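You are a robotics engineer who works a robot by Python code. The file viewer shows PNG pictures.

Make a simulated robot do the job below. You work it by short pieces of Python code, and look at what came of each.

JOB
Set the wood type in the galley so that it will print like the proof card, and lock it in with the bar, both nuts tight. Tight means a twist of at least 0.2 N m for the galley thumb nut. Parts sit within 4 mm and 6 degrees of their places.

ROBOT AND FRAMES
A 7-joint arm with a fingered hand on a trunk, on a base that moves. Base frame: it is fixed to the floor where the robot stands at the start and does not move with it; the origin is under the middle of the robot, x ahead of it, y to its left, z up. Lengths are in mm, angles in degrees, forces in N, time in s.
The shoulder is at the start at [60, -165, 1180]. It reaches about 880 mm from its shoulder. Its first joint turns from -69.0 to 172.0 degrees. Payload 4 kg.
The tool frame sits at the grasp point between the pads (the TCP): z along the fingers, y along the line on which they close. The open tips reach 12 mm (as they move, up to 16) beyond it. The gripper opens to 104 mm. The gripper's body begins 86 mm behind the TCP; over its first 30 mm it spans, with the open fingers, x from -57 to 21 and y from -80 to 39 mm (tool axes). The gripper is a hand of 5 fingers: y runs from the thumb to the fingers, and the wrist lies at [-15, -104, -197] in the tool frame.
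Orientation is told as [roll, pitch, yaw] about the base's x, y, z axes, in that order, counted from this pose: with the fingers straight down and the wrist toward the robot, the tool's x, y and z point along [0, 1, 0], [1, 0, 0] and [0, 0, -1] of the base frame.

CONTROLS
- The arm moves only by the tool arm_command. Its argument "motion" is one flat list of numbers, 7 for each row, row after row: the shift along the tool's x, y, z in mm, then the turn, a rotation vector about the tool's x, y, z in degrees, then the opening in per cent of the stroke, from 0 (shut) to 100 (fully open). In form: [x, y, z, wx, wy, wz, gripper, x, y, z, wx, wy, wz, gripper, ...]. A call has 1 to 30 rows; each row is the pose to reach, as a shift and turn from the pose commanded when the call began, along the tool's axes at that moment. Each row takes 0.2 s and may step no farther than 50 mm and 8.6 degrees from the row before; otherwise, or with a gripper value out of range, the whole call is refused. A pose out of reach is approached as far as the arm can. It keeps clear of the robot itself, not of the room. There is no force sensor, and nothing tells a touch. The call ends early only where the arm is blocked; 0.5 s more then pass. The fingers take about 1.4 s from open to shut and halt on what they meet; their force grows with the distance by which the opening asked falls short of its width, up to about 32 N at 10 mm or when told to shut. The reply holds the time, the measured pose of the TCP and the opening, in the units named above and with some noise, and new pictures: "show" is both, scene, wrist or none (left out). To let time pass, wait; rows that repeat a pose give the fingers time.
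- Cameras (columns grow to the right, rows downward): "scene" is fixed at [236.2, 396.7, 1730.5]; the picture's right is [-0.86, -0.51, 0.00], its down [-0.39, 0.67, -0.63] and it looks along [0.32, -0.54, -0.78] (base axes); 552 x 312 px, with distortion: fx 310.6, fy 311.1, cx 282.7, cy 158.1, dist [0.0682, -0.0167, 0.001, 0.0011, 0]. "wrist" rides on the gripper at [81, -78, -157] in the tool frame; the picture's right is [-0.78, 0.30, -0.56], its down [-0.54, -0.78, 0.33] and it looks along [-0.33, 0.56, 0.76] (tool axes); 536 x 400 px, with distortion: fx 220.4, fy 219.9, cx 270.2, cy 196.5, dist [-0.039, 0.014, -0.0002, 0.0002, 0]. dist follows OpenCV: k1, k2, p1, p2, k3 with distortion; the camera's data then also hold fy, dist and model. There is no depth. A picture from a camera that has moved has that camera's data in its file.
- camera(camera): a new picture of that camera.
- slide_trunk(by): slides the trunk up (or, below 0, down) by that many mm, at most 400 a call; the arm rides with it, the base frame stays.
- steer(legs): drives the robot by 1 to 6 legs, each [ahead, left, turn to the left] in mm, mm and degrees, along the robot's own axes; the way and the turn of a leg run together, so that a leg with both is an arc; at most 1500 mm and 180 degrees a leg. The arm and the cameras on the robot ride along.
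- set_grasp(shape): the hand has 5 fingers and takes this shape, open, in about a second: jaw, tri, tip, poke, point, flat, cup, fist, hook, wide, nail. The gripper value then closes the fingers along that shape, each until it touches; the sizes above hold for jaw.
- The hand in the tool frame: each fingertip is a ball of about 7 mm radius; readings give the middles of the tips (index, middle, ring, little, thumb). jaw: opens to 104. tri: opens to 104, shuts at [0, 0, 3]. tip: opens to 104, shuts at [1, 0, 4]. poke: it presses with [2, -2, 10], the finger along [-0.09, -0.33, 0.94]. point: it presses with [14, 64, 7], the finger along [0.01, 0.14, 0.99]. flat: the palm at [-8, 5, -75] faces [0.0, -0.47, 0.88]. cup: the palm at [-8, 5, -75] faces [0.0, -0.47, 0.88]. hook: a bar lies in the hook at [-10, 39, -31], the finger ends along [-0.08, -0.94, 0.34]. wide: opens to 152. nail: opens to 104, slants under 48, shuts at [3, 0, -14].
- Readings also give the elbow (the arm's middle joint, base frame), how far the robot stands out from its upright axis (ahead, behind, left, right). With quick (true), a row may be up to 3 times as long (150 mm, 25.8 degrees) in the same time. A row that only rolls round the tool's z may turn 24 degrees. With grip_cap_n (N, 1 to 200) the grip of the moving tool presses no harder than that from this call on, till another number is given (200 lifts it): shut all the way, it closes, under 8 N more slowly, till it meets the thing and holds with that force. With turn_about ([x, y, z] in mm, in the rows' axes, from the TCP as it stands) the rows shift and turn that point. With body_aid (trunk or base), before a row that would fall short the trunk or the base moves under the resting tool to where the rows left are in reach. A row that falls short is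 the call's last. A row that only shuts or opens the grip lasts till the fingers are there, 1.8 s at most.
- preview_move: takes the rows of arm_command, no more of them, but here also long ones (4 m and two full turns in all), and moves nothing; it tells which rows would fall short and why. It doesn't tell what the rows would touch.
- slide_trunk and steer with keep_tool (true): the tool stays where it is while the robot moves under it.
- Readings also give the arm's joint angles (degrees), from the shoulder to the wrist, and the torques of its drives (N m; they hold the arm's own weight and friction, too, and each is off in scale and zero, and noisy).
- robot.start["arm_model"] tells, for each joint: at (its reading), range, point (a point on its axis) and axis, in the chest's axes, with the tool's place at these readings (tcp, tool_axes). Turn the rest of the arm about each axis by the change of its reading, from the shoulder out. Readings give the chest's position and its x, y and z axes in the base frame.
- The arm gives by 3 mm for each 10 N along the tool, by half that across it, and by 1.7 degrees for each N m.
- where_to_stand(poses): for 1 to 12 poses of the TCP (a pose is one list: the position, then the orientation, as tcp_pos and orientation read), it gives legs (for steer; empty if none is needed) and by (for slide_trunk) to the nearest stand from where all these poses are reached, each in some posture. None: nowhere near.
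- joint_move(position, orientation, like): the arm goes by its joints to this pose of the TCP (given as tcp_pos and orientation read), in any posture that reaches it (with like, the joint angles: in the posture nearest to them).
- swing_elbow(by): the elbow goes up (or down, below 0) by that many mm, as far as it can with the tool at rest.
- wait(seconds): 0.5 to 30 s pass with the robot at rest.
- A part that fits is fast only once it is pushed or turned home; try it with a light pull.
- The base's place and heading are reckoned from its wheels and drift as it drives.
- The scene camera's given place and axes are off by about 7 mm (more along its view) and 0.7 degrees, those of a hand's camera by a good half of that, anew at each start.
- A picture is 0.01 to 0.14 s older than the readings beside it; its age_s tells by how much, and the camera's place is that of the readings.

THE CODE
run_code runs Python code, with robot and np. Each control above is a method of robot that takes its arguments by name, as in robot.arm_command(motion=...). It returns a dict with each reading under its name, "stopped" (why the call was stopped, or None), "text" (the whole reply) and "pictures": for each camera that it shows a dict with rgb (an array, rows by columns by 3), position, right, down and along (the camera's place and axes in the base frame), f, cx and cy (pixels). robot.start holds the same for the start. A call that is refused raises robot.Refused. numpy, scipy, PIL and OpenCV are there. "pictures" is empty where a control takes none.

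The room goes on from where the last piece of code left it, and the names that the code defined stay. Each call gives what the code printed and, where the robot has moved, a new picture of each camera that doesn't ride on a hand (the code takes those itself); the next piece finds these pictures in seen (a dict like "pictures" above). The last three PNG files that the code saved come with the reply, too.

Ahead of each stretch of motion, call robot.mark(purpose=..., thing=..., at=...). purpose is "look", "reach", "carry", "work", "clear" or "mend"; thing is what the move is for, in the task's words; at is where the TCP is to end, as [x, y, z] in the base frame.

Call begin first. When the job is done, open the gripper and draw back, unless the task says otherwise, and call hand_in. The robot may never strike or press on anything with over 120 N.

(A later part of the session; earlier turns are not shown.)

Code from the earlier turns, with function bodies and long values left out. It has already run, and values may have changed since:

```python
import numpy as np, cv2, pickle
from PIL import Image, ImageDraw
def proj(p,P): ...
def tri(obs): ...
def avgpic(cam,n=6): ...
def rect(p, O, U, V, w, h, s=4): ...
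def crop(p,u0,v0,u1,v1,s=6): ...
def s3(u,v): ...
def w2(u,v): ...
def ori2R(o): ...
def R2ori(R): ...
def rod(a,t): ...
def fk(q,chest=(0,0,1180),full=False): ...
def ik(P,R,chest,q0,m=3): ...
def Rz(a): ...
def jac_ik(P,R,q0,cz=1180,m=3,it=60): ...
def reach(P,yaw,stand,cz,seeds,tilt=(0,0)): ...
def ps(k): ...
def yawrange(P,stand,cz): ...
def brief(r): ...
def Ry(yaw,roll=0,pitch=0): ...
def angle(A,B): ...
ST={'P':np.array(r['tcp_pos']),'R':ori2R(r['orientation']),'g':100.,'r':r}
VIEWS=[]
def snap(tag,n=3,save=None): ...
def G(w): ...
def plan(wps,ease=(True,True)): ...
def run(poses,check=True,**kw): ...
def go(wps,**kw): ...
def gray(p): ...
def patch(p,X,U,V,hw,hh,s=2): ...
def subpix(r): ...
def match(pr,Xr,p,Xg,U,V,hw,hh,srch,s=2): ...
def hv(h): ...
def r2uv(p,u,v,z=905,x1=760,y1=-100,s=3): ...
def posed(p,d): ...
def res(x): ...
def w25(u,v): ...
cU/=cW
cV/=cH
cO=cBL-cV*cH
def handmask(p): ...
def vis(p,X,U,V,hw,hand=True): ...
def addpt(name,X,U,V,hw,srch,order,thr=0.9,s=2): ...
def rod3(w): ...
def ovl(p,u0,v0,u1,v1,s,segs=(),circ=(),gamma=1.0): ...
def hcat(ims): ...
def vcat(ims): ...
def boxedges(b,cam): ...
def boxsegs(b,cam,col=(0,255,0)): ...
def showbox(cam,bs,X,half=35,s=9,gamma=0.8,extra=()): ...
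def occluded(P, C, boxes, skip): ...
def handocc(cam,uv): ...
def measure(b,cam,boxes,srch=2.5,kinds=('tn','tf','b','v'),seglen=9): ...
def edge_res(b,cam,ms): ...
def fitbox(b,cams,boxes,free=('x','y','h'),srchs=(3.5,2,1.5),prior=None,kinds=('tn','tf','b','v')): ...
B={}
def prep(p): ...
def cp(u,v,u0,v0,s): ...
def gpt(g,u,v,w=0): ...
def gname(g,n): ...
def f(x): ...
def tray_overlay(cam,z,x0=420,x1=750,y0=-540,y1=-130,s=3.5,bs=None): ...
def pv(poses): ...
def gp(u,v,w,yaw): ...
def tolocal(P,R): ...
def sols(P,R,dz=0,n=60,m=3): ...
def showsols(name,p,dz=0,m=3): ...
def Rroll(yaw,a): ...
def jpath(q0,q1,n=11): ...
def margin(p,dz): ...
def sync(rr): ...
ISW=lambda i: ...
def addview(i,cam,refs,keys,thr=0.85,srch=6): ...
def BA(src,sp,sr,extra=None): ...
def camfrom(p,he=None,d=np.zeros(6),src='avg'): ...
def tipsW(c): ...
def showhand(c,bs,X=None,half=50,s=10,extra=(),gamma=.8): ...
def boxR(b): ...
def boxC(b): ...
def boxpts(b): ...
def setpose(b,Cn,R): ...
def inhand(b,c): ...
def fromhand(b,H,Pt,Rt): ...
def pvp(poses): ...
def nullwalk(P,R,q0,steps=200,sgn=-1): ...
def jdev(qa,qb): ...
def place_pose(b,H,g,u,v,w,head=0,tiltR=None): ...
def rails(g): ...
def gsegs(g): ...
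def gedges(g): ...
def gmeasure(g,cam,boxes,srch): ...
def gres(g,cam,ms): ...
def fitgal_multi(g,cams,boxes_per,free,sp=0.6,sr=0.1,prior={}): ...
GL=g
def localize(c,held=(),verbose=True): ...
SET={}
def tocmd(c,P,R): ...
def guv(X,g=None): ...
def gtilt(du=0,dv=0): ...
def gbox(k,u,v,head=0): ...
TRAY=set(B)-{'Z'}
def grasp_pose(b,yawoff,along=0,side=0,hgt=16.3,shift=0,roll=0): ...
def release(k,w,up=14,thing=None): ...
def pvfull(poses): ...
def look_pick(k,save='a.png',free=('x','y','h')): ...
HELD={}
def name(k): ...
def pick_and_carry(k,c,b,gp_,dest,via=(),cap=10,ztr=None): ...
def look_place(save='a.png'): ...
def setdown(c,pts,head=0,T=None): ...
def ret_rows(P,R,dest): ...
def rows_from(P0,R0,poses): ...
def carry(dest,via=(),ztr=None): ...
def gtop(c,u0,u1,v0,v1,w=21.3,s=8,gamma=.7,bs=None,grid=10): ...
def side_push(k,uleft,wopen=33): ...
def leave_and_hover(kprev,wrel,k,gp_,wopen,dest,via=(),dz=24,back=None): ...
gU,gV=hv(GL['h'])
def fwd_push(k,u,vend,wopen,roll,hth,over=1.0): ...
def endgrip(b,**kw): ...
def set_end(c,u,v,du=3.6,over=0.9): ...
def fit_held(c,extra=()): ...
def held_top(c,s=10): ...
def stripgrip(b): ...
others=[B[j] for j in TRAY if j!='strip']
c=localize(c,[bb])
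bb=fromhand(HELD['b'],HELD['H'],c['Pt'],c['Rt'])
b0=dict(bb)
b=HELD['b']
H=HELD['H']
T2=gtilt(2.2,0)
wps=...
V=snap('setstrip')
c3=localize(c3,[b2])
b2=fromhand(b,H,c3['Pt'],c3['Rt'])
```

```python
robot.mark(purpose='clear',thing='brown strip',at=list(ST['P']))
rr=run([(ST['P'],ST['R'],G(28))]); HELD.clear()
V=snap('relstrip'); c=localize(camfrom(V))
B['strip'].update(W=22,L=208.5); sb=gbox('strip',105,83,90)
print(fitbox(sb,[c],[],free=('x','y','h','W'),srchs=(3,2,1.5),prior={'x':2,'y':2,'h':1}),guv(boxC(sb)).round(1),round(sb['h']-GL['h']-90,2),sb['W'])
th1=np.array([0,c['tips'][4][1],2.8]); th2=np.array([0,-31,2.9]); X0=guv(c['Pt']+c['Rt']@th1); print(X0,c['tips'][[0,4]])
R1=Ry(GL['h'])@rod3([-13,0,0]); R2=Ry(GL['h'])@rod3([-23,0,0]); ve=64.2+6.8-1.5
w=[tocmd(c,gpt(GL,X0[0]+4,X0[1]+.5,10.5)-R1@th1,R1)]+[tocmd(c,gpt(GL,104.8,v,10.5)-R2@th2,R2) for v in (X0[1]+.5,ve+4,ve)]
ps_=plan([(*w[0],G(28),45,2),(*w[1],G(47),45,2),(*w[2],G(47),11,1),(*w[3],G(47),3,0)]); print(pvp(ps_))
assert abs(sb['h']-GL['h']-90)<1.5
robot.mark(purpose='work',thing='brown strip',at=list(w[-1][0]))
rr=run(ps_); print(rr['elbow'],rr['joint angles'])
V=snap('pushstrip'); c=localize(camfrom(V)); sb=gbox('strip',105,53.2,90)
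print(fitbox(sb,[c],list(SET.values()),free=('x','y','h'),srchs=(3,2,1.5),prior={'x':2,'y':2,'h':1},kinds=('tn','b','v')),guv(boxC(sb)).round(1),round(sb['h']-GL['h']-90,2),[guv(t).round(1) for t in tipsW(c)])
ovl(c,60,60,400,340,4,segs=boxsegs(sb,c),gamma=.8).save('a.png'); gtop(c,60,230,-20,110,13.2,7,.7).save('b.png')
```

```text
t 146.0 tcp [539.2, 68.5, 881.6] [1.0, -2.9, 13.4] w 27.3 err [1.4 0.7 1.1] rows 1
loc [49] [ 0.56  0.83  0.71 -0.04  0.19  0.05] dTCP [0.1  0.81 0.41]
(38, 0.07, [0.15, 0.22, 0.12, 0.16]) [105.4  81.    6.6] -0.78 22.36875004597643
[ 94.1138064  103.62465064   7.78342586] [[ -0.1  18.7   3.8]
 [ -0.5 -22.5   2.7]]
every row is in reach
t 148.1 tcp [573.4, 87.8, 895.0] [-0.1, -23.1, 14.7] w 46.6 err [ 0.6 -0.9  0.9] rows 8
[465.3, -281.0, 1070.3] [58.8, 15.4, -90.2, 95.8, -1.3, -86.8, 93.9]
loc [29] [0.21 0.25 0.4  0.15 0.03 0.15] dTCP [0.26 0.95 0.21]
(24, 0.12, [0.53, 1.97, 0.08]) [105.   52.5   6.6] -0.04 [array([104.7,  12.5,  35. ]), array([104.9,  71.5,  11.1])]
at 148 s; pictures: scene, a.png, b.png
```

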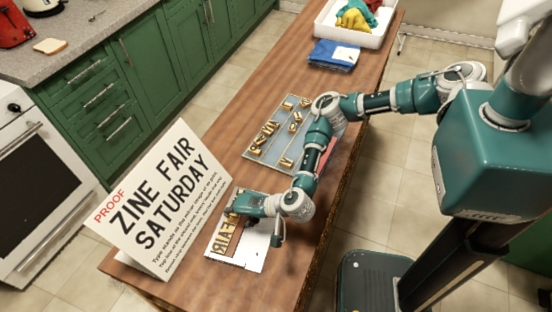

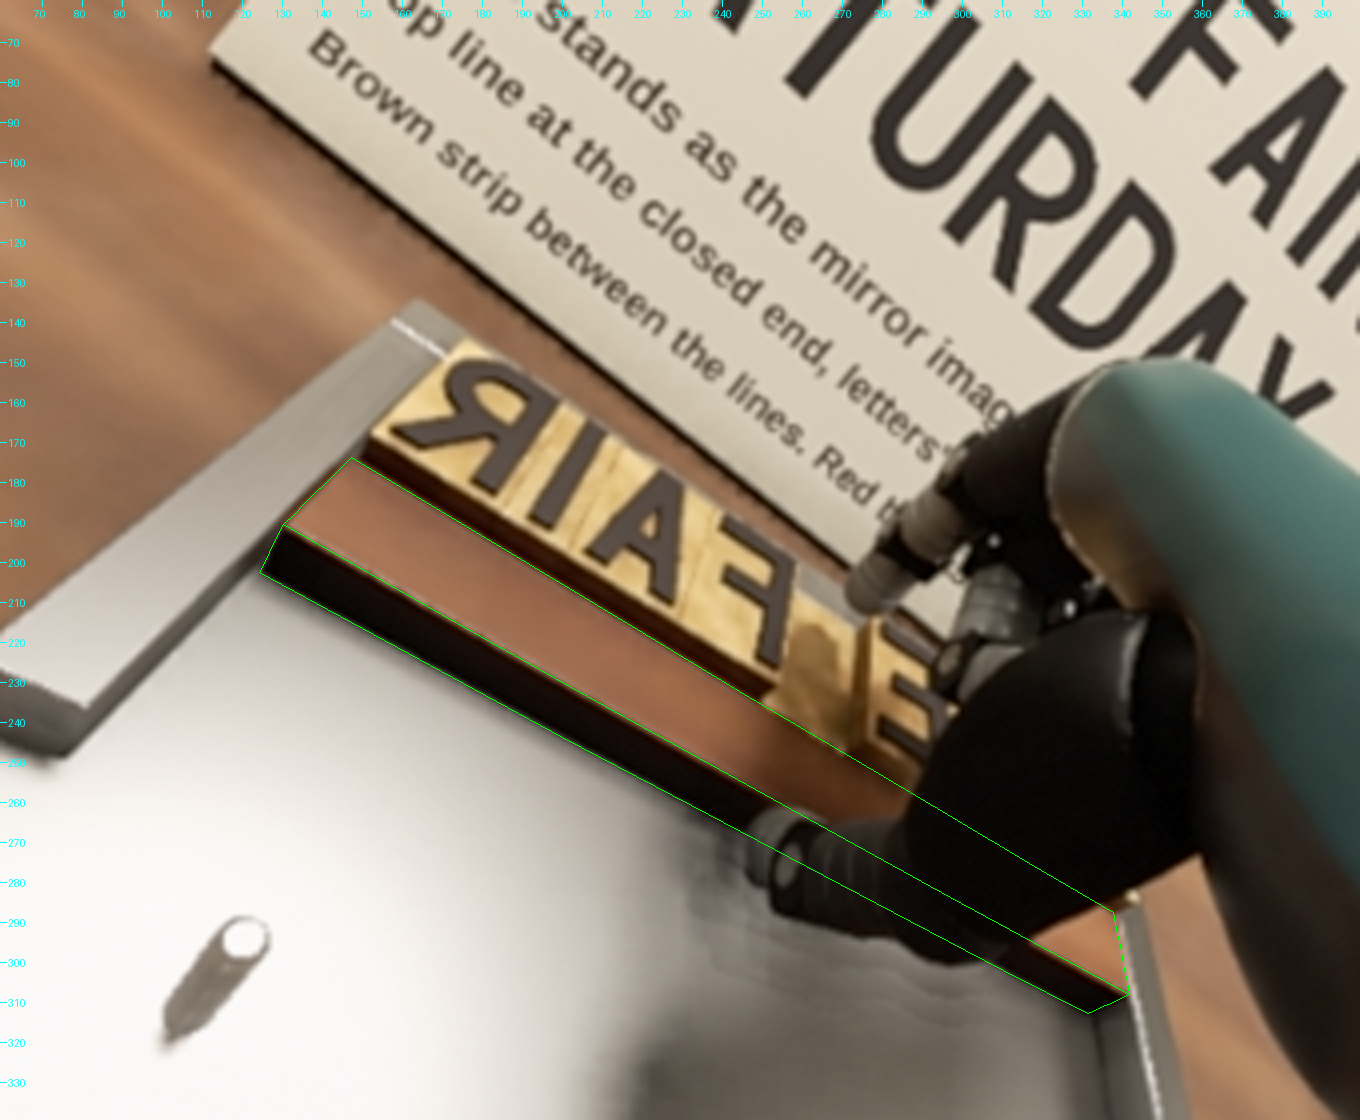

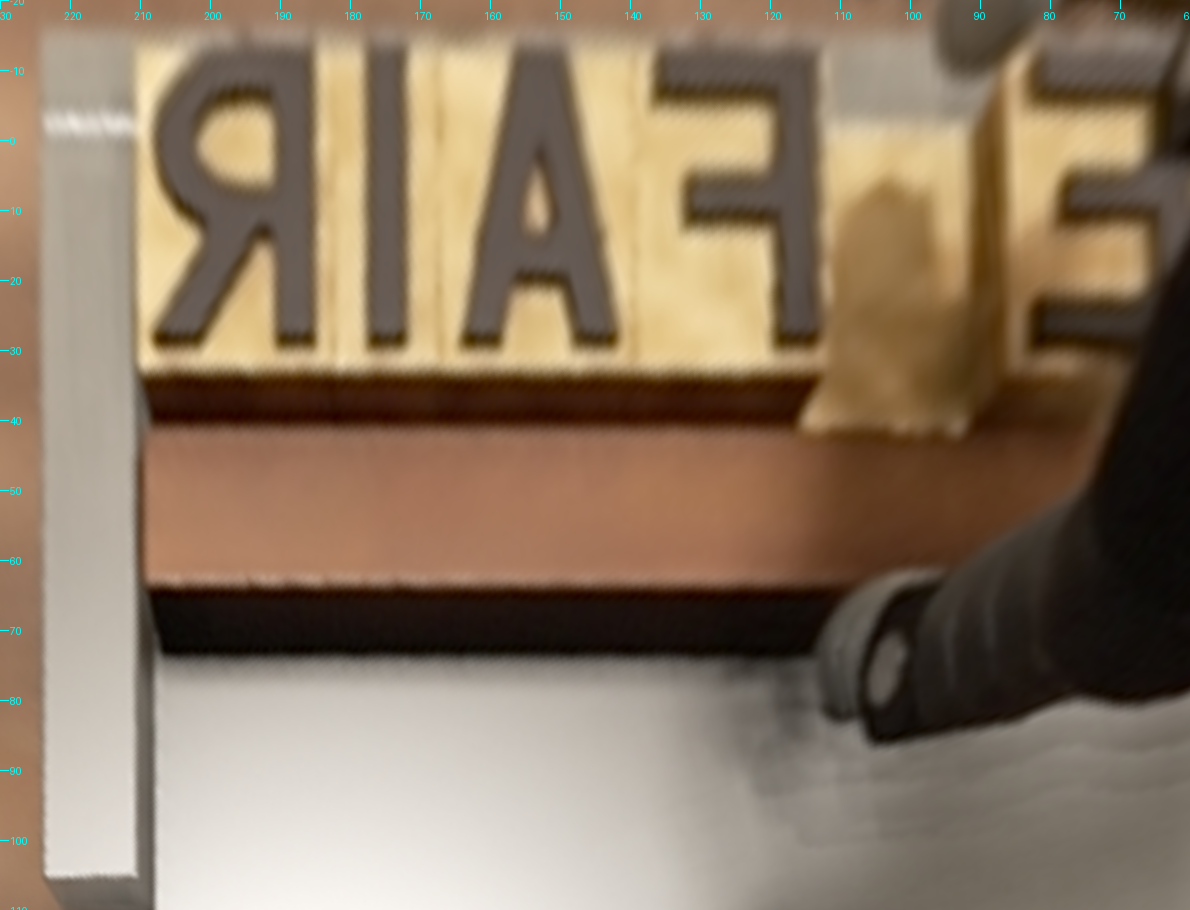

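```python
SET['strip']=gbox('strip',105,53.2,90)
def face(c,b,s=8,g=.7):
    R=boxR(b); O=boxC(b)+R@[26,18,b['H']/2+.7]; q=dict(c); q['rgb']=255*(np.clip(c['rgb'],0,255)/255.)**g
    return Image.fromarray(rect(q,O,-R[:,1],-R[:,0],36,52,s))
ims=[]
for v in VIEWS:
    cc=camfrom(v); X=boxC(B['S']); d=(X-cc['position'])
    if d@cc['along']<50: continue
    uv=proj(cc,boxpts(B['S'])[4:])
    if handocc(cc,uv).any() or np.linalg.norm(d)>330: continue
    I=face(cc,B['S']); ims.append(vcat([I,I.rotate(180)])); print(v['tag'],np.linalg.norm(d).round(0))
cc=camfrom([v for v in VIEWS if v['tag']=='gR1'][0]); 
hcat(ims[:5]).save('a.png')
Image.fromarray(rect(cc,cO+cU*10+cV*100,cU,cV,100,80,8)).save('b.png')
```

```text
hovI2 200.0
gripI2 177.0
hovN 290.0
gripN 275.0
hovF 226.0
gripF 205.0
at 148 s; pictures: a.png, b.png
```

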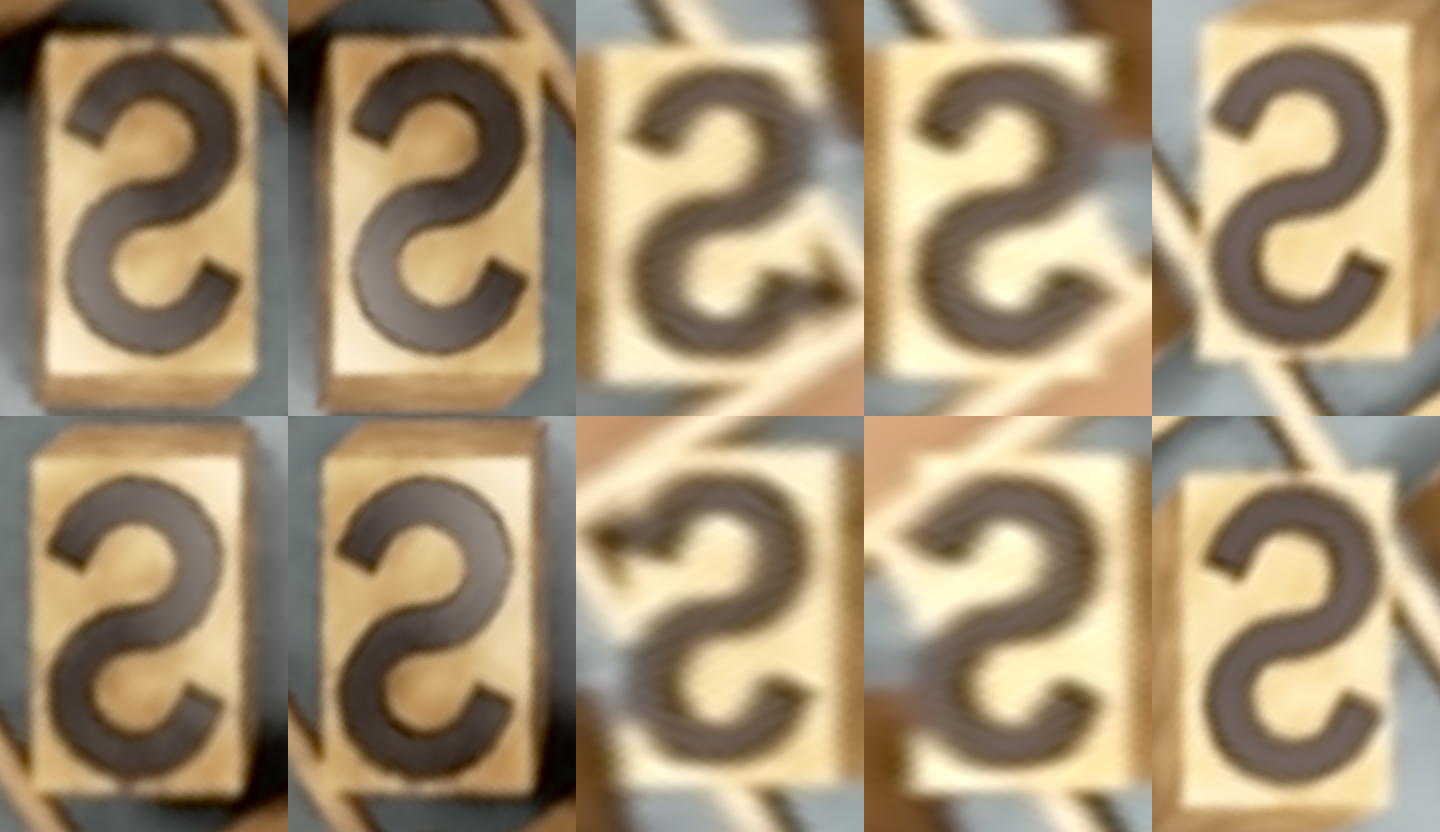

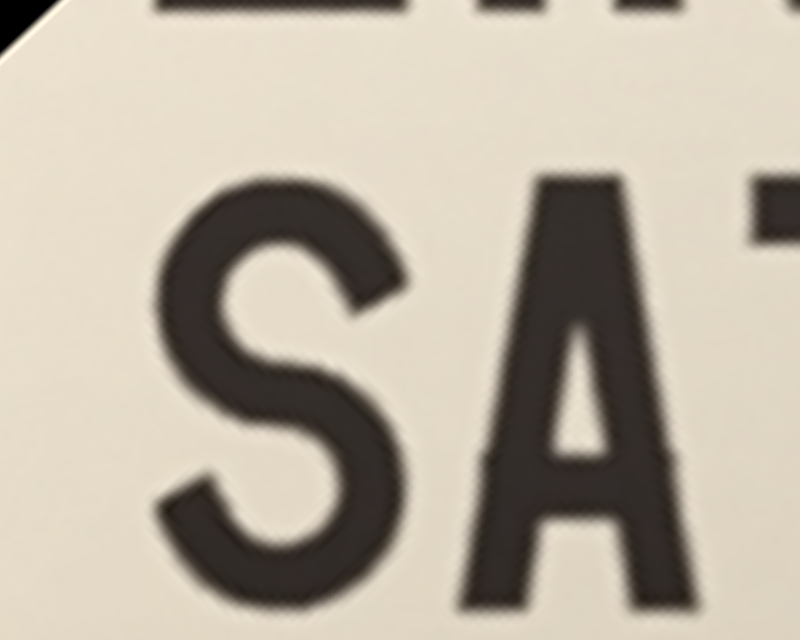

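```python
T5=gtilt(0,5.5); L5=21*np.sin(np.radians(5.5)); V2=85.2
U2={k:13.1+26.08*i for i,k in enumerate(['S','A2','T','U','R2','D','A1','Y'])}
SIDE={'S':-1.5,'A2':3.5,'T':0,'U':0,'R2':3,'D':0,'A1':-4,'Y':1}
def g2(k,b,**kw): return endgrip(b,side=SIDE[k],**kw)
leave_and_hover(None,47,'S',g2('S',B['S']),49,(gpt(GL,14,V2),14.8),back=-gU*3)
c,b,I=look_pick('S')
```

```text
t 152.0 tcp [647.6, -480.7, 912.8] [0.0, -2.0, 60.4] w 48.3 err [ 0.1 -0.7 -1. ] rows 16
q [70.8, 90.6, -95.5, 83.6, 133.8, -43.9, -70.8] [314.0, -631.9, 1242.5] [-0.1, 30.9, 3.6] [0.1, -31.5, 2.8]
S (21, 0.06, [0.12, 0.15, 0.5]) {'x': (645.9, 0.4), 'y': (-480.1, -0.3), 'h': (60.8, 0.2)}
at 152 s; pictures: scene, a.png
```

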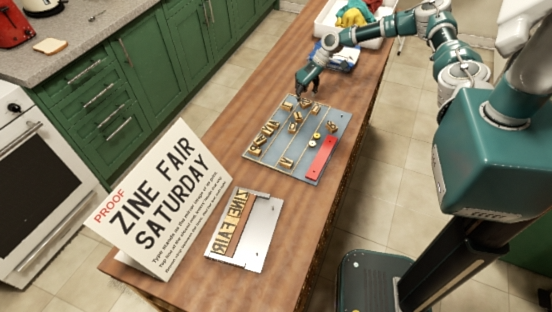

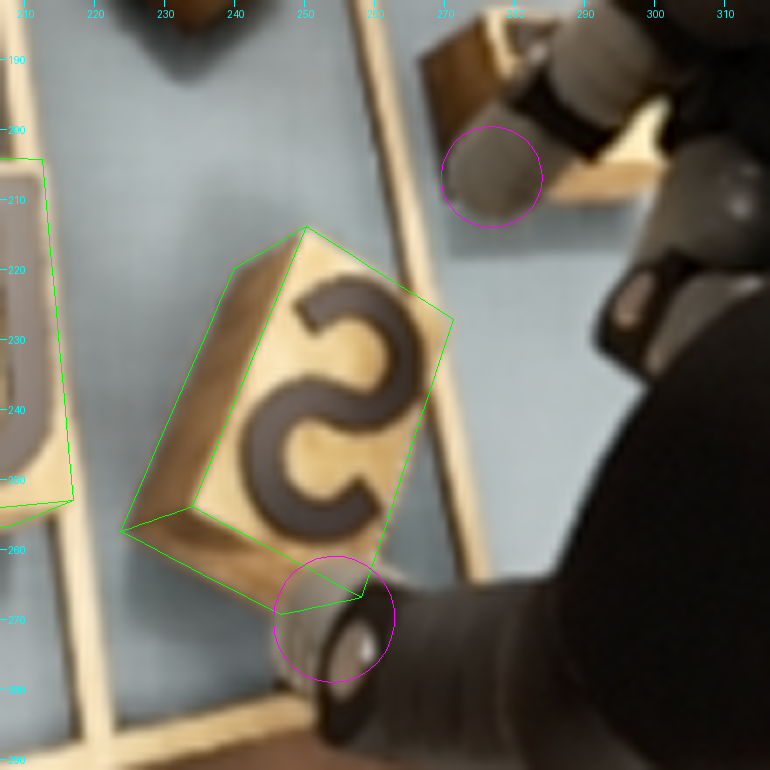

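```python
def pick_and_carry(k,c,b,gp_,dest,via=(),cap=10,ztr=None,hy=-1.1):
    P,R=tocmd(c,*gp_)
    H=[gp_[1].T@(boxC(b)-gp_[0]),gp_[1].T@boxR(b)]; H[0][1]=hy
    robot.mark(purpose='reach',thing=name(k),at=list(P))
    P1=P+[0,0,np.clip(ST['P'][2]-P[2]-10,3,14)]
    rr=run(plan([(P1,R,ST['g'],14,3),(P,R,ST['g'],10)])+[(P,R,0)],grip_cap_n=cap)
    print('tips',rr['fingertips'][0],rr['fingertips'][4])
    V=snap('grip'+k,n=2); cg=camfrom(V)
    gap=rr['fingertips'][0][1]-rr['fingertips'][4][1]-13.6
    if gap<6: raise RuntimeError('empty')
    TRAY.discard(k); HELD.update(k=k,b=dict(b,r=0,p=0),H=H,cg=cg)
    carry(dest,via,ztr)
def look_place(save='a.png'):
    k=HELD['k']; V=snap('g'+k); c=camfrom(V)
    cg=HELD.pop('cg',None)
    if cg is not None:
        b=fit_held(cg); HELD['H']=inhand(b,cg); HELD['I0']=showhand(cg,[b],half=40,s=6)
    b=fromhand(HELD['b'],HELD['H'],c['Pt'],c['Rt'])
    c=localize(c,[b]); b=fit_held(c); HELD['H']=inhand(b,c); print('H',HELD['H'][0].round(1),'at',guv(boxC(b)).round(1))
    t=dict(SET['strip']); o=fitbox(t,[c],[x for j,x in SET.items() if j!='strip']+[b]+rails(GL),free=('x','y'),srchs=(2,1.5),prior={'x':1,'y':1},kinds=('tn',)); print('  strip',o,guv(boxC(t))[:2].round(1))
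    I=showhand(c,[b,SET['strip']],X=c['Pt']-[0,0,25],half=70,s=5,extra=gsegs(GL),gamma=.7)
    if save: hcat([I,HELD['I0']]).save(save)
    return c
pick_and_carry('S',c,b,g2('S',b),lambda b,H:place_pose(b,H,GL,U2['S']+2.8,V2+3,28,0,T5))
c=look_place()
```

```text
t 154.9 tcp [647.4, -479.3, 889.4] [0.2, -1.9, 61.0] w 37.4 err [-0.6  0.6 -1.5] rows 4
tips [0.9, 25.0, 4.1] [0.8, -26.2, 2.9]
t 158.0 tcp [550.9, -10.7, 918.4] [0.2, -7.3, 14.8] w 36.2 err [ 0.1 -0.3  0.9] rows 14
q [63.7, 31.7, -87.1, 113.5, 20.7, -88.2, 90.0]
held (16, 0.06) {'x': 0.7, 'y': 0.5, 'z': 0.0, 'h': 0.6, 'r': -0.1, 'p': 0.1}
loc [44] [ 1.06  0.43  0.32 -0.01  0.12  0.1 ] dTCP [0.85 0.61 0.1 ]
held (13, 0.06) {'x': -0.1, 'y': 0.4, 'z': -0.2, 'h': -0.9, 'r': -0.3, 'p': 0.0}
H [ 1.9 -0.3  9.6] at [16.4 87.7 39.3]
  strip (20, 0.03, [0.27, 0.99]) [105.   52.8]
at 158 s; pictures: scene, a.png
```

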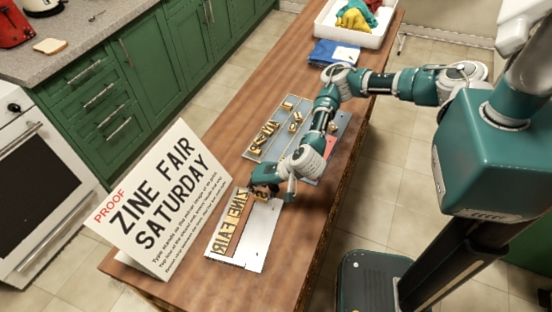

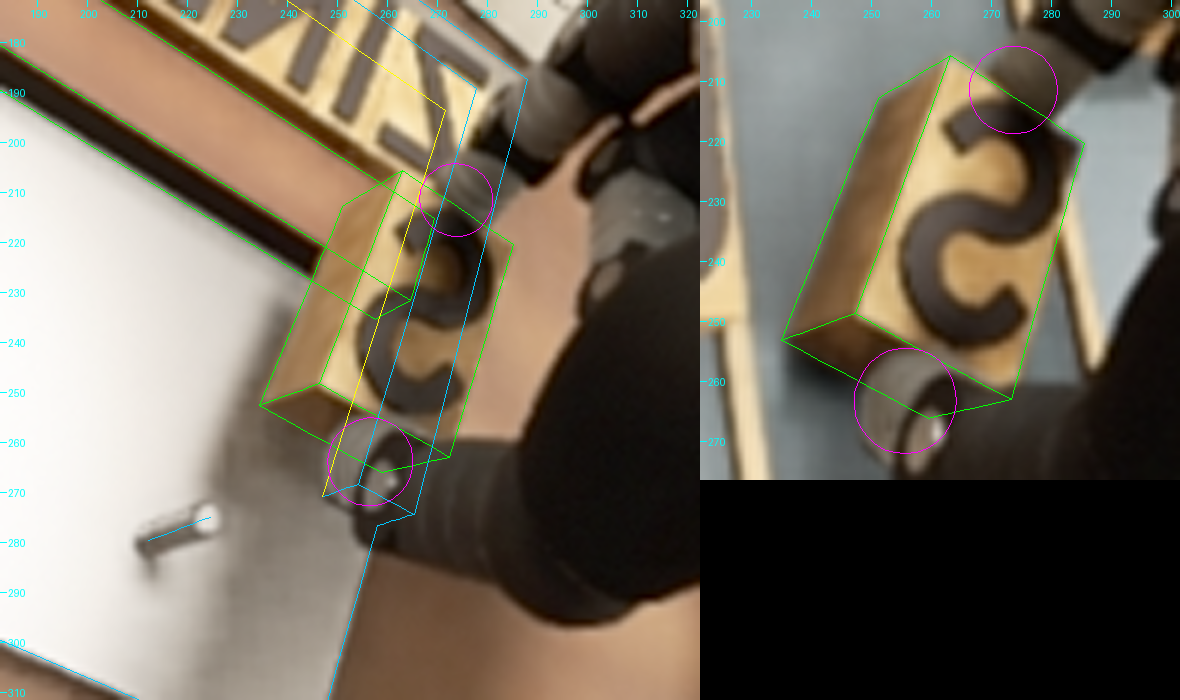

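```python
V2=85.0
def set_end(c,u,v,du=3.0,over=1.0):
    c3,b2=setdown(c,[(u+du,v+2.2,L5+1.0,14,4),(u-over,v-0.9,L5+.3,3,0)],0,T5)
    SET[HELD['k']]=gbox(HELD['k'],u,v+.2)
    return showhand(c3,[b2],gamma=.6,s=6,half=55)
def nxt(kprev,k,wrel=48,wopen=49,**kw):
    leave_and_hover(kprev,wrel,k,g2(k,B[k],**kw),wopen,(gpt(GL,U2[k],V2),14.8))
    return look_pick(k,None)
Iset=set_end(c,U2['S'],V2,du=2.6)
c,b,I=nxt('S','A2'); hcat([Iset,I]).save('a.png')
```

```text
t 159.0 tcp [553.7, -13.4, 891.9] [0.3, -7.7, 14.9] w 36.4 err [-0.7  0.6  0.8] rows 3
loc [27] [ 0.41  0.26 -0.27  0.04  0.15  0.06] dTCP [ 0.09  0.49 -0.61]
held (17, 0.05) {'x': 0.0, 'y': 0.5, 'z': -0.1, 'h': 0.1, 'r': 1.0, 'p': 0.1}
set S [13.3 85.   1.8] yaw 0.0 tips [array([11.6, 61.7, 21.2]), array([ 11.2, 112.4,  14.8])]
t 160.5 tcp [554.0, -15.0, 891.4] [0.3, -7.7, 14.8] w 48.1 err [-0.4 -1.   0.3] rows 1
t 163.2 tcp [696.2, -310.9, 914.2] [0.0, -1.9, 8.7] w 47.4 err [ 0.  -1.6  0.4] rows 11
q [64.5, 73.1, -83.9, 105.0, 41.9, -51.4, 63.7] [392.7, -577.7, 1197.8] [0.1, 31.1, 4.1] [-0.2, -32.2, 3.5]
A2 (23, 0.05, [0.17, 0.1, 0.44]) {'x': (696.4, 0.5), 'y': (-313.7, -1.0), 'h': (8.9, 0.3)}
at 163 s; pictures: scene, a.png
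```

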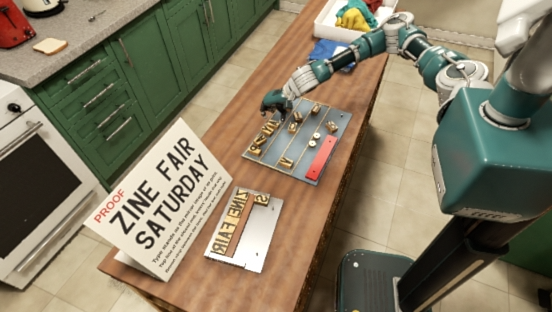

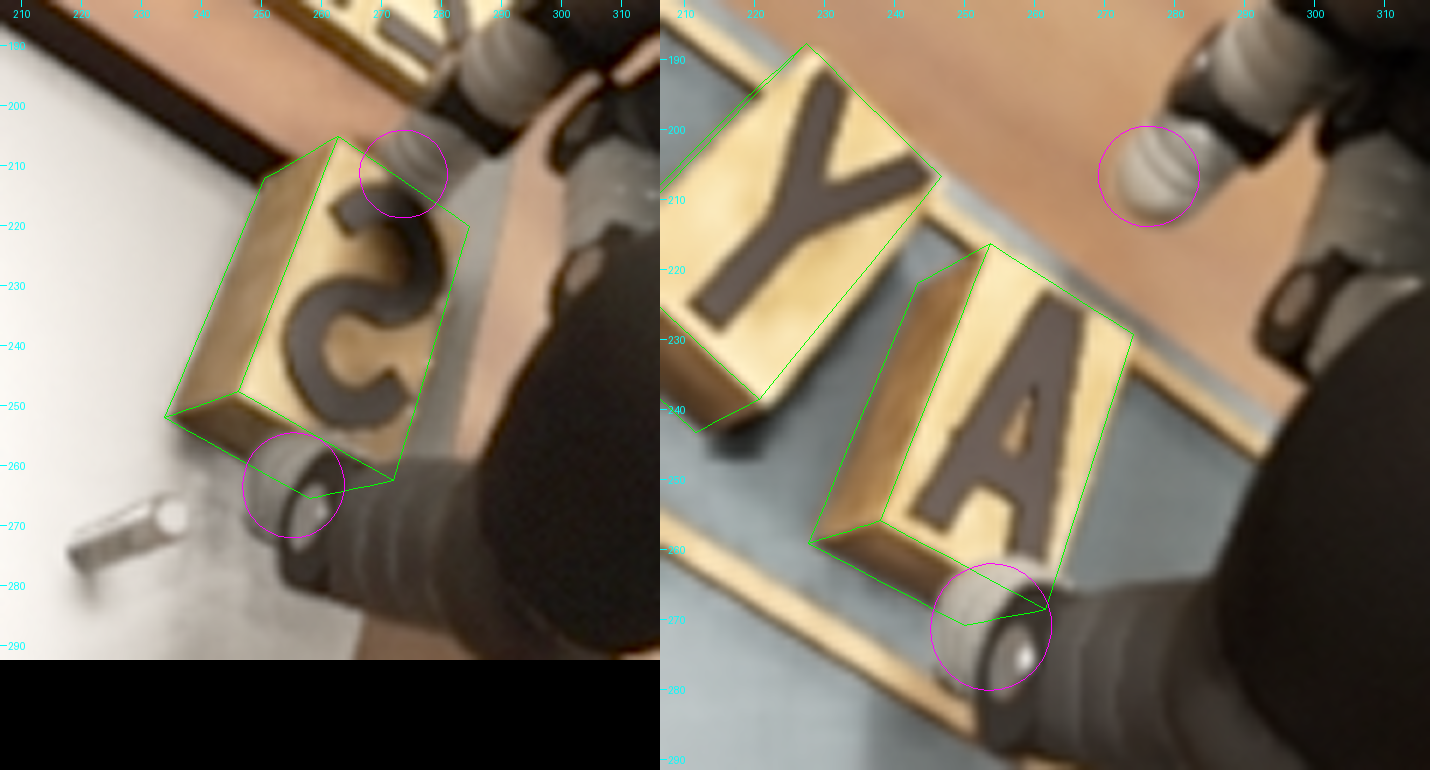

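```python
SIDE['A2']=4.5
def pc(k,c,b,du=3.2,**kw):
    pick_and_carry(k,c,b,g2(k,b,**kw),lambda b,H:place_pose(b,H,GL,U2[k]+du,V2+3,28,0,T5)); return look_place()
c=pc('A2',c,b)
```

```text
t 165.5 tcp [696.4, -308.5, 889.2] [0.0, -1.8, 9.1] w 34.3 err [-0.8  0.   0.2] rows 4
tips [-0.5, 25.8, 4.0] [-0.3, -26.9, 2.9]
t 168.3 tcp [542.6, 21.7, 918.3] [0.2, -7.6, 15.0] w 35.6 err [-0.1  0.7  0.8] rows 12
q [65.0, 26.3, -88.5, 109.9, 21.0, -89.5, 91.6]
held (15, 0.07) {'x': 0.2, 'y': 0.4, 'z': -0.2, 'h': 0.2, 'r': 0.1, 'p': 0.1}
loc [46] [ 0.9   0.01  0.02 -0.01  0.1   0.09] dTCP [ 0.72  0.18 -0.18]
held (11, 0.1) {'x': -0.1, 'y': 0.5, 'z': -0.1, 'h': -0.3, 'r': -1.4, 'p': -0.0}
H [-3.3 -0.8  9.7] at [43.8 87.6 38.4]
  strip (17, 0.05, [0.27, 0.98]) [105.   52.9]
at 168 s; pictures: scene, a.png
```

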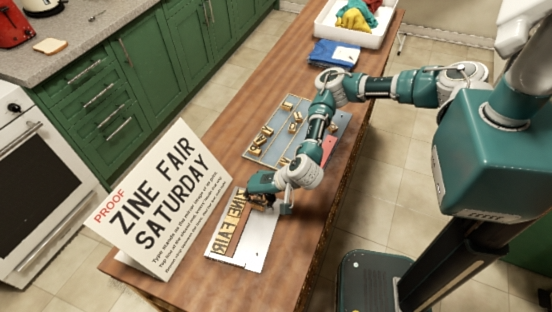

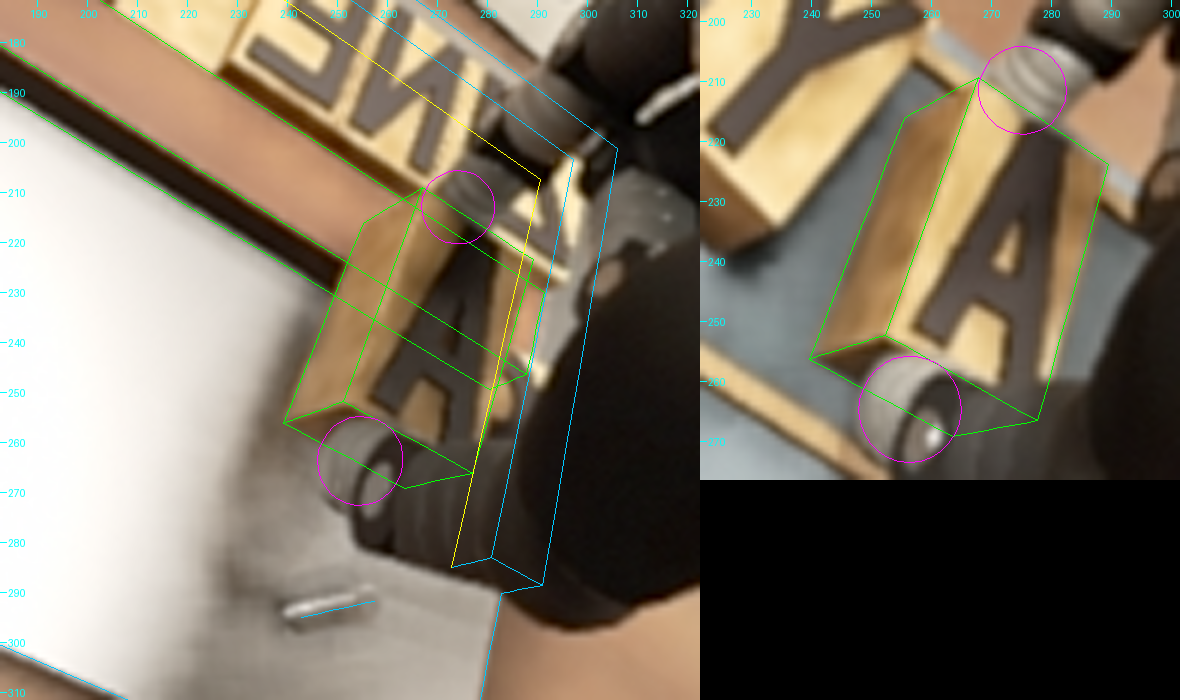

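```python
Iset=set_end(c,U2['A2'],V2)
c,b,I=nxt('A2','T',wrel=47); hcat([Iset,I]).save('a.png')
```

```text
t 169.8 tcp [548.5, 16.9, 892.9] [1.1, -7.6, 15.0] w 36.2 err [1.9 0.8 0.9] rows 3
loc [39] [-0.75 -0.3   0.69  0.02  0.2   0.07] dTCP [-1.21 -0.11  0.27]
held (15, 0.04) {'x': -0.4, 'y': 0.5, 'z': -0.1, 'h': -0.1, 'r': 0.9, 'p': 0.0}
set A2 [39.2 85.   2.8] yaw 0.1 tips [array([42.7, 62.1, 22.3]), array([ 43.1, 112.5,  16.8])]
t 171.4 tcp [548.0, 14.9, 892.4] [1.0, -7.7, 14.8] w 45.9 err [ 1.4 -1.2  0.4] rows 1
t 176.2 tcp [635.6, -394.6, 914.0] [-0.1, -2.1, 133.3] w 47.4 err [ 0.9 -0.7  0.2] rows 18
q [73.0, 66.3, -90.6, 64.6, 126.0, -90.0, -118.7] [423.3, -545.2, 1204.1] [0.0, 30.9, 3.8] [0.7, -31.4, 2.8]
T (24, 0.11, [0.21, 0.22, 0.65]) {'x': (635.5, 0.6), 'y': (-393.8, 0.8), 'h': (133.0, -0.3)}
at 176 s; pictures: scene, a.png
```

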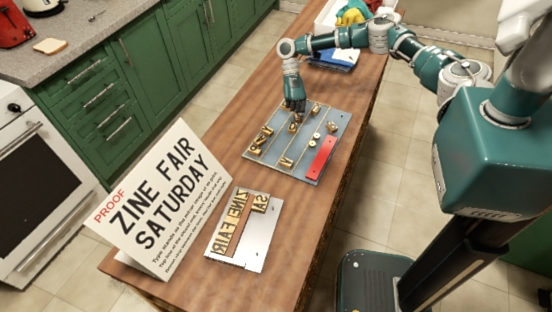

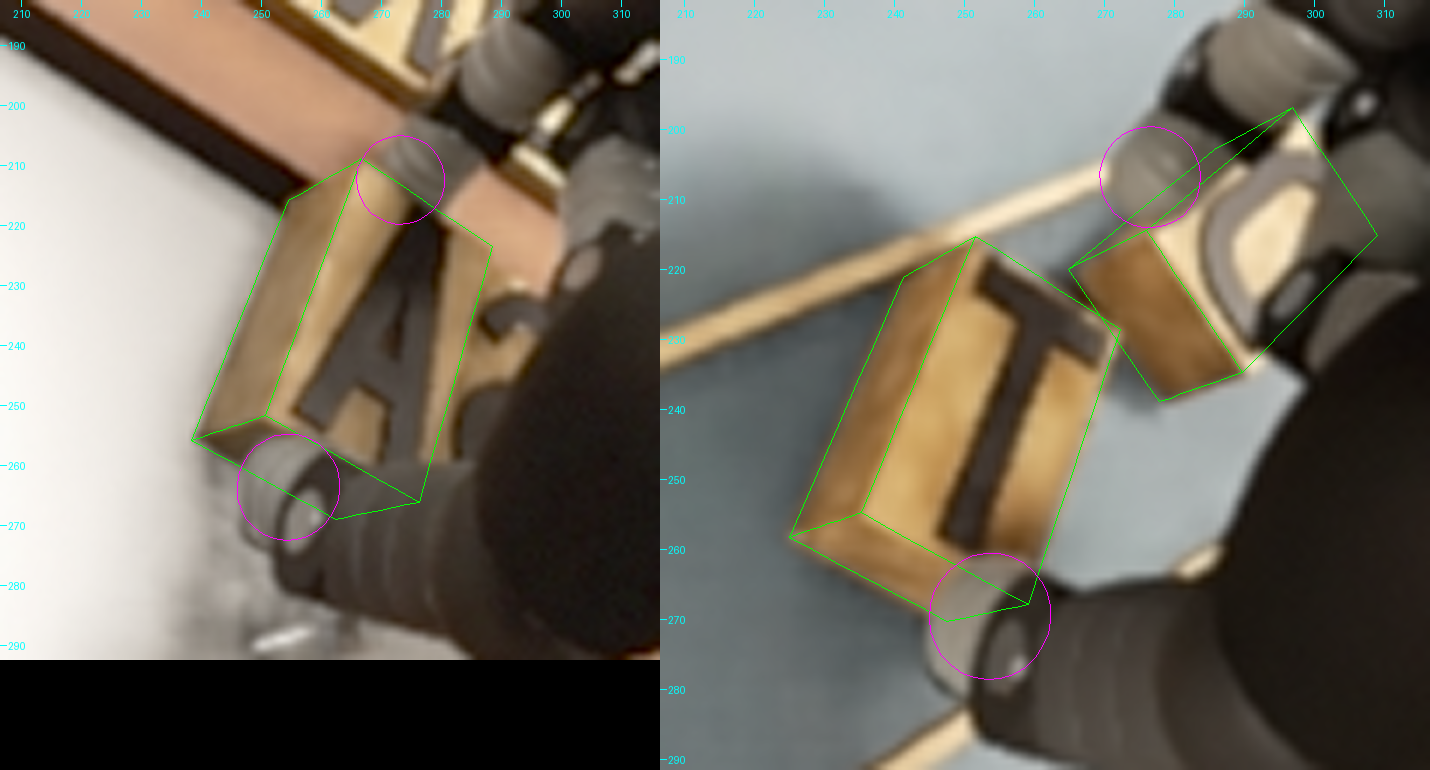

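```python
SIDE['T']=2
c=pc('T',c,b)
```

```text
t 178.5 tcp [633.8, -393.5, 890.0] [-0.1, -2.1, 133.3] w 36.7 err [0.3 0.7 0.4] rows 4
tips [1.2, 25.0, 3.8] [-0.1, -26.9, 3.0]
t 182.6 tcp [536.4, 43.4, 917.5] [-0.1, -7.5, 14.9] w 37.0 err [-0.3 -0.4 -0. ] rows 18
q [67.2, 22.2, -90.7, 107.1, 22.5, -90.1, 93.6]
held (17, 0.1) {'x': -0.8, 'y': 0.8, 'z': 0.0, 'h': 0.5, 'r': -0.2, 'p': 0.0}
loc [49] [ 0.8   0.57  1.06 -0.01  0.17  0.11] dTCP [0.47 0.76 0.72]
held (14, 0.07) {'x': -0.2, 'y': -0.2, 'z': -0.1, 'h': -0.8, 'r': -0.2, 'p': 0.0}
H [-1.8 -0.2  9.5] at [68.6 87.5 39.4]
  strip (14, 0.04, [0.27, 0.98]) [105.   52.9]
at 183 s; pictures: scene, a.png
```

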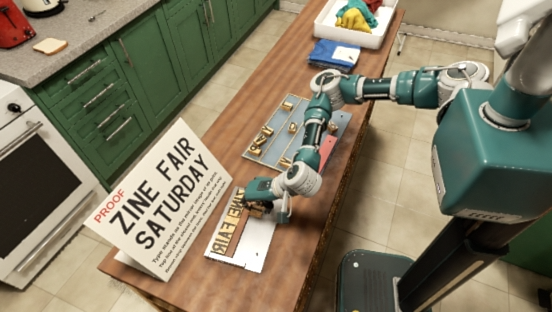

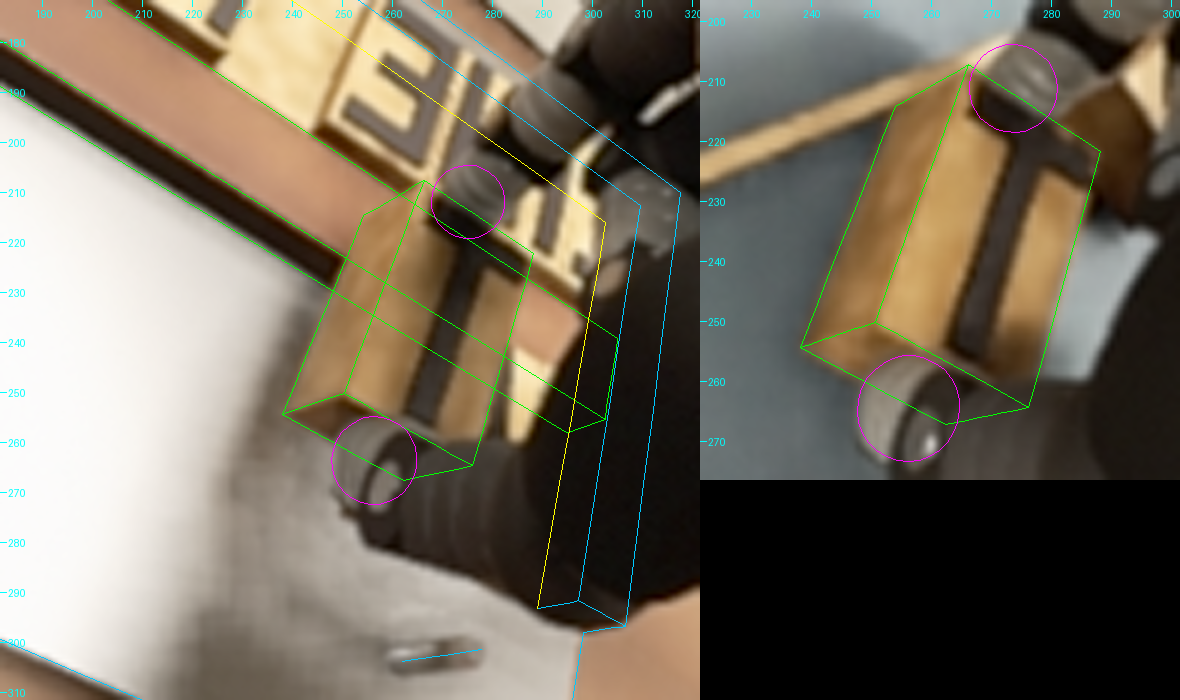

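```python
Iset=set_end(c,U2['T'],V2)
c,b,I=nxt('T','U'); hcat([Iset,I]).save('a.png')
```

```text
t 183.7 tcp [539.0, 41.5, 891.0] [0.5, -7.7, 15.0] w 37.0 err [-1.1  1.3  0. ] rows 4
loc [40] [ 0.59 -0.58  0.88 -0.03  0.13  0.07] dTCP [ 0.33 -0.51  0.65]
held (15, 0.05) {'x': 0.1, 'y': 0.3, 'z': -0.1, 'h': 0.3, 'r': -0.1, 'p': 0.1}
set T [65.1 84.9  2.3] yaw 0.3 tips [array([66.3, 61.6, 22. ]), array([ 67.8, 112.5,  16. ])]
t 185.3 tcp [540.0, 38.9, 892.4] [0.5, -7.7, 14.9] w 47.4 err [-0.1 -1.3  1.4] rows 1
t 188.8 tcp [595.4, -469.0, 913.9] [0.3, -2.3, 92.3] w 47.7 err [-0.3  0.3  0.1] rows 15
q [71.5, 88.9, -95.8, 81.7, 136.6, -64.3, -97.2] [326.0, -628.0, 1237.4] [0.1, 30.9, 3.8] [0.1, -31.6, 2.9]
U (16, 0.06, [0.22, 0.23, 0.59]) {'x': (596.6, 1.2), 'y': (-470.3, -0.3), 'h': (92.0, -0.2)}
at 189 s; pictures: scene, a.png
```

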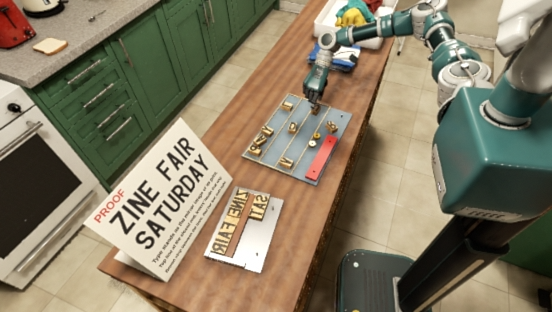

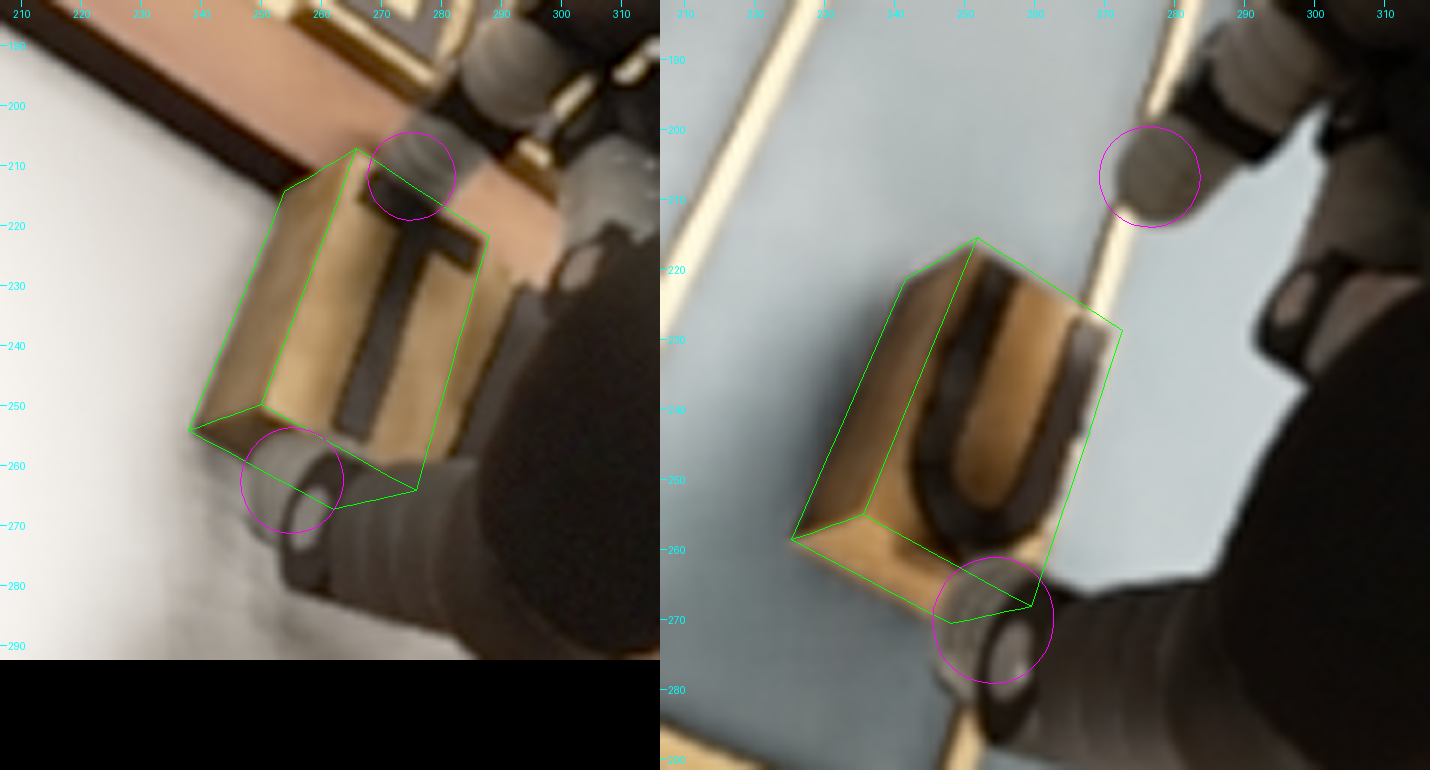

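```python
SIDE['U']=0.5
c=pc('U',c,b)
```

```text
t 191.1 tcp [596.2, -469.3, 889.9] [0.0, -1.8, 92.4] w 35.0 err [-0.  -0.5 -0.1] rows 4
tips [-0.2, 25.0, 4.5] [0.1, -26.4, 2.8]
t 194.8 tcp [530.2, 68.2, 917.8] [0.0, -7.4, 15.0] w 34.7 err [-0.2  0.6  0.3] rows 16
q [64.1, 18.0, -87.1, 103.6, 20.3, -91.9, 90.8]
held (8, 0.03) {'x': -0.5, 'y': 0.9, 'z': 0.1, 'h': 0.6, 'r': -0.0, 'p': -0.0}
loc [48] [ 0.5   0.75  0.65 -0.08  0.17  0.08] dTCP [0.16 0.73 0.39]
held (14, 0.05) {'x': -0.9, 'y': 0.6, 'z': -0.3, 'h': -0.9, 'r': -0.5, 'p': 0.0}
H [ 1.1 -1.   9.5] at [96.4 88.5 39. ]
  strip (11, 0.04, [0.28, 0.99]) [105.   52.8]
at 195 s; pictures: scene, a.png
```

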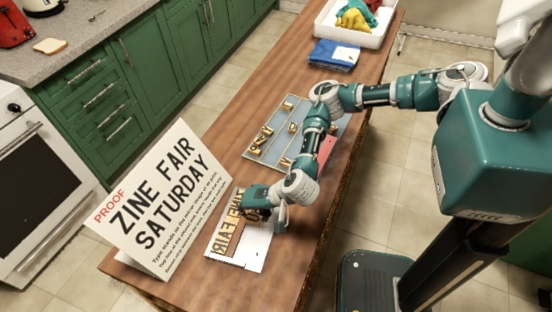

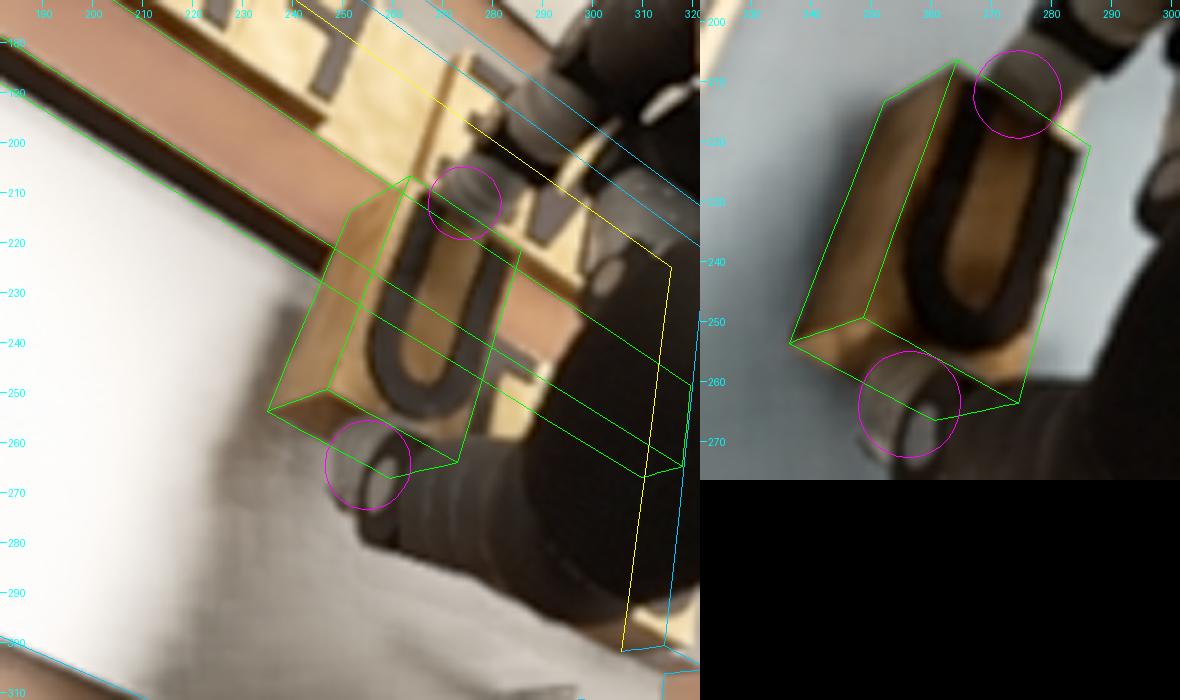

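```python
SIDE['R2']=-2.5
Iset=set_end(c,U2['U'],V2)
c,b,I=nxt('U','R2'); hcat([Iset,I]).save('a.png')
```

```text
t 195.9 tcp [532.8, 62.9, 892.2] [0.7, -7.6, 15.2] w 34.6 err [-2.5  0.4  0.8] rows 4
loc [40] [0.59 0.41 0.58 0.13 0.03 0.02] dTCP [0.53 0.77 0.41]
held (15, 0.08) {'x': -0.2, 'y': 0.4, 'z': -0.0, 'h': 0.1, 'r': 0.7, 'p': 0.1}
set U [91.9 85.5  3.6] yaw 0.2 tips [array([91.6, 61.9, 23.1]), array([ 91.1, 113.5,  17.5])]
t 197.5 tcp [535.8, 62.3, 892.6] [0.6, -7.6, 15.1] w 48.1 err [ 0.5 -0.2  1.2] rows 1
t 202.0 tcp [500.7, -411.0, 914.4] [0.0, -1.9, 151.4] w 46.8 err [-0.3 -1.4  0.6] rows 20
q [76.7, 82.7, -99.5, 97.0, 120.1, -86.6, -122.1] [357.2, -610.5, 1233.5] [-0.1, 30.6, 4.4] [1.3, -32.1, 3.4]
R2 (24, 0.22, [0.29, 0.27, 0.74]) {'x': (500.8, 0.4), 'y': (-412.3, 0.1), 'h': (151.4, 0.1)}
at 202 s; pictures: scene, a.png
```

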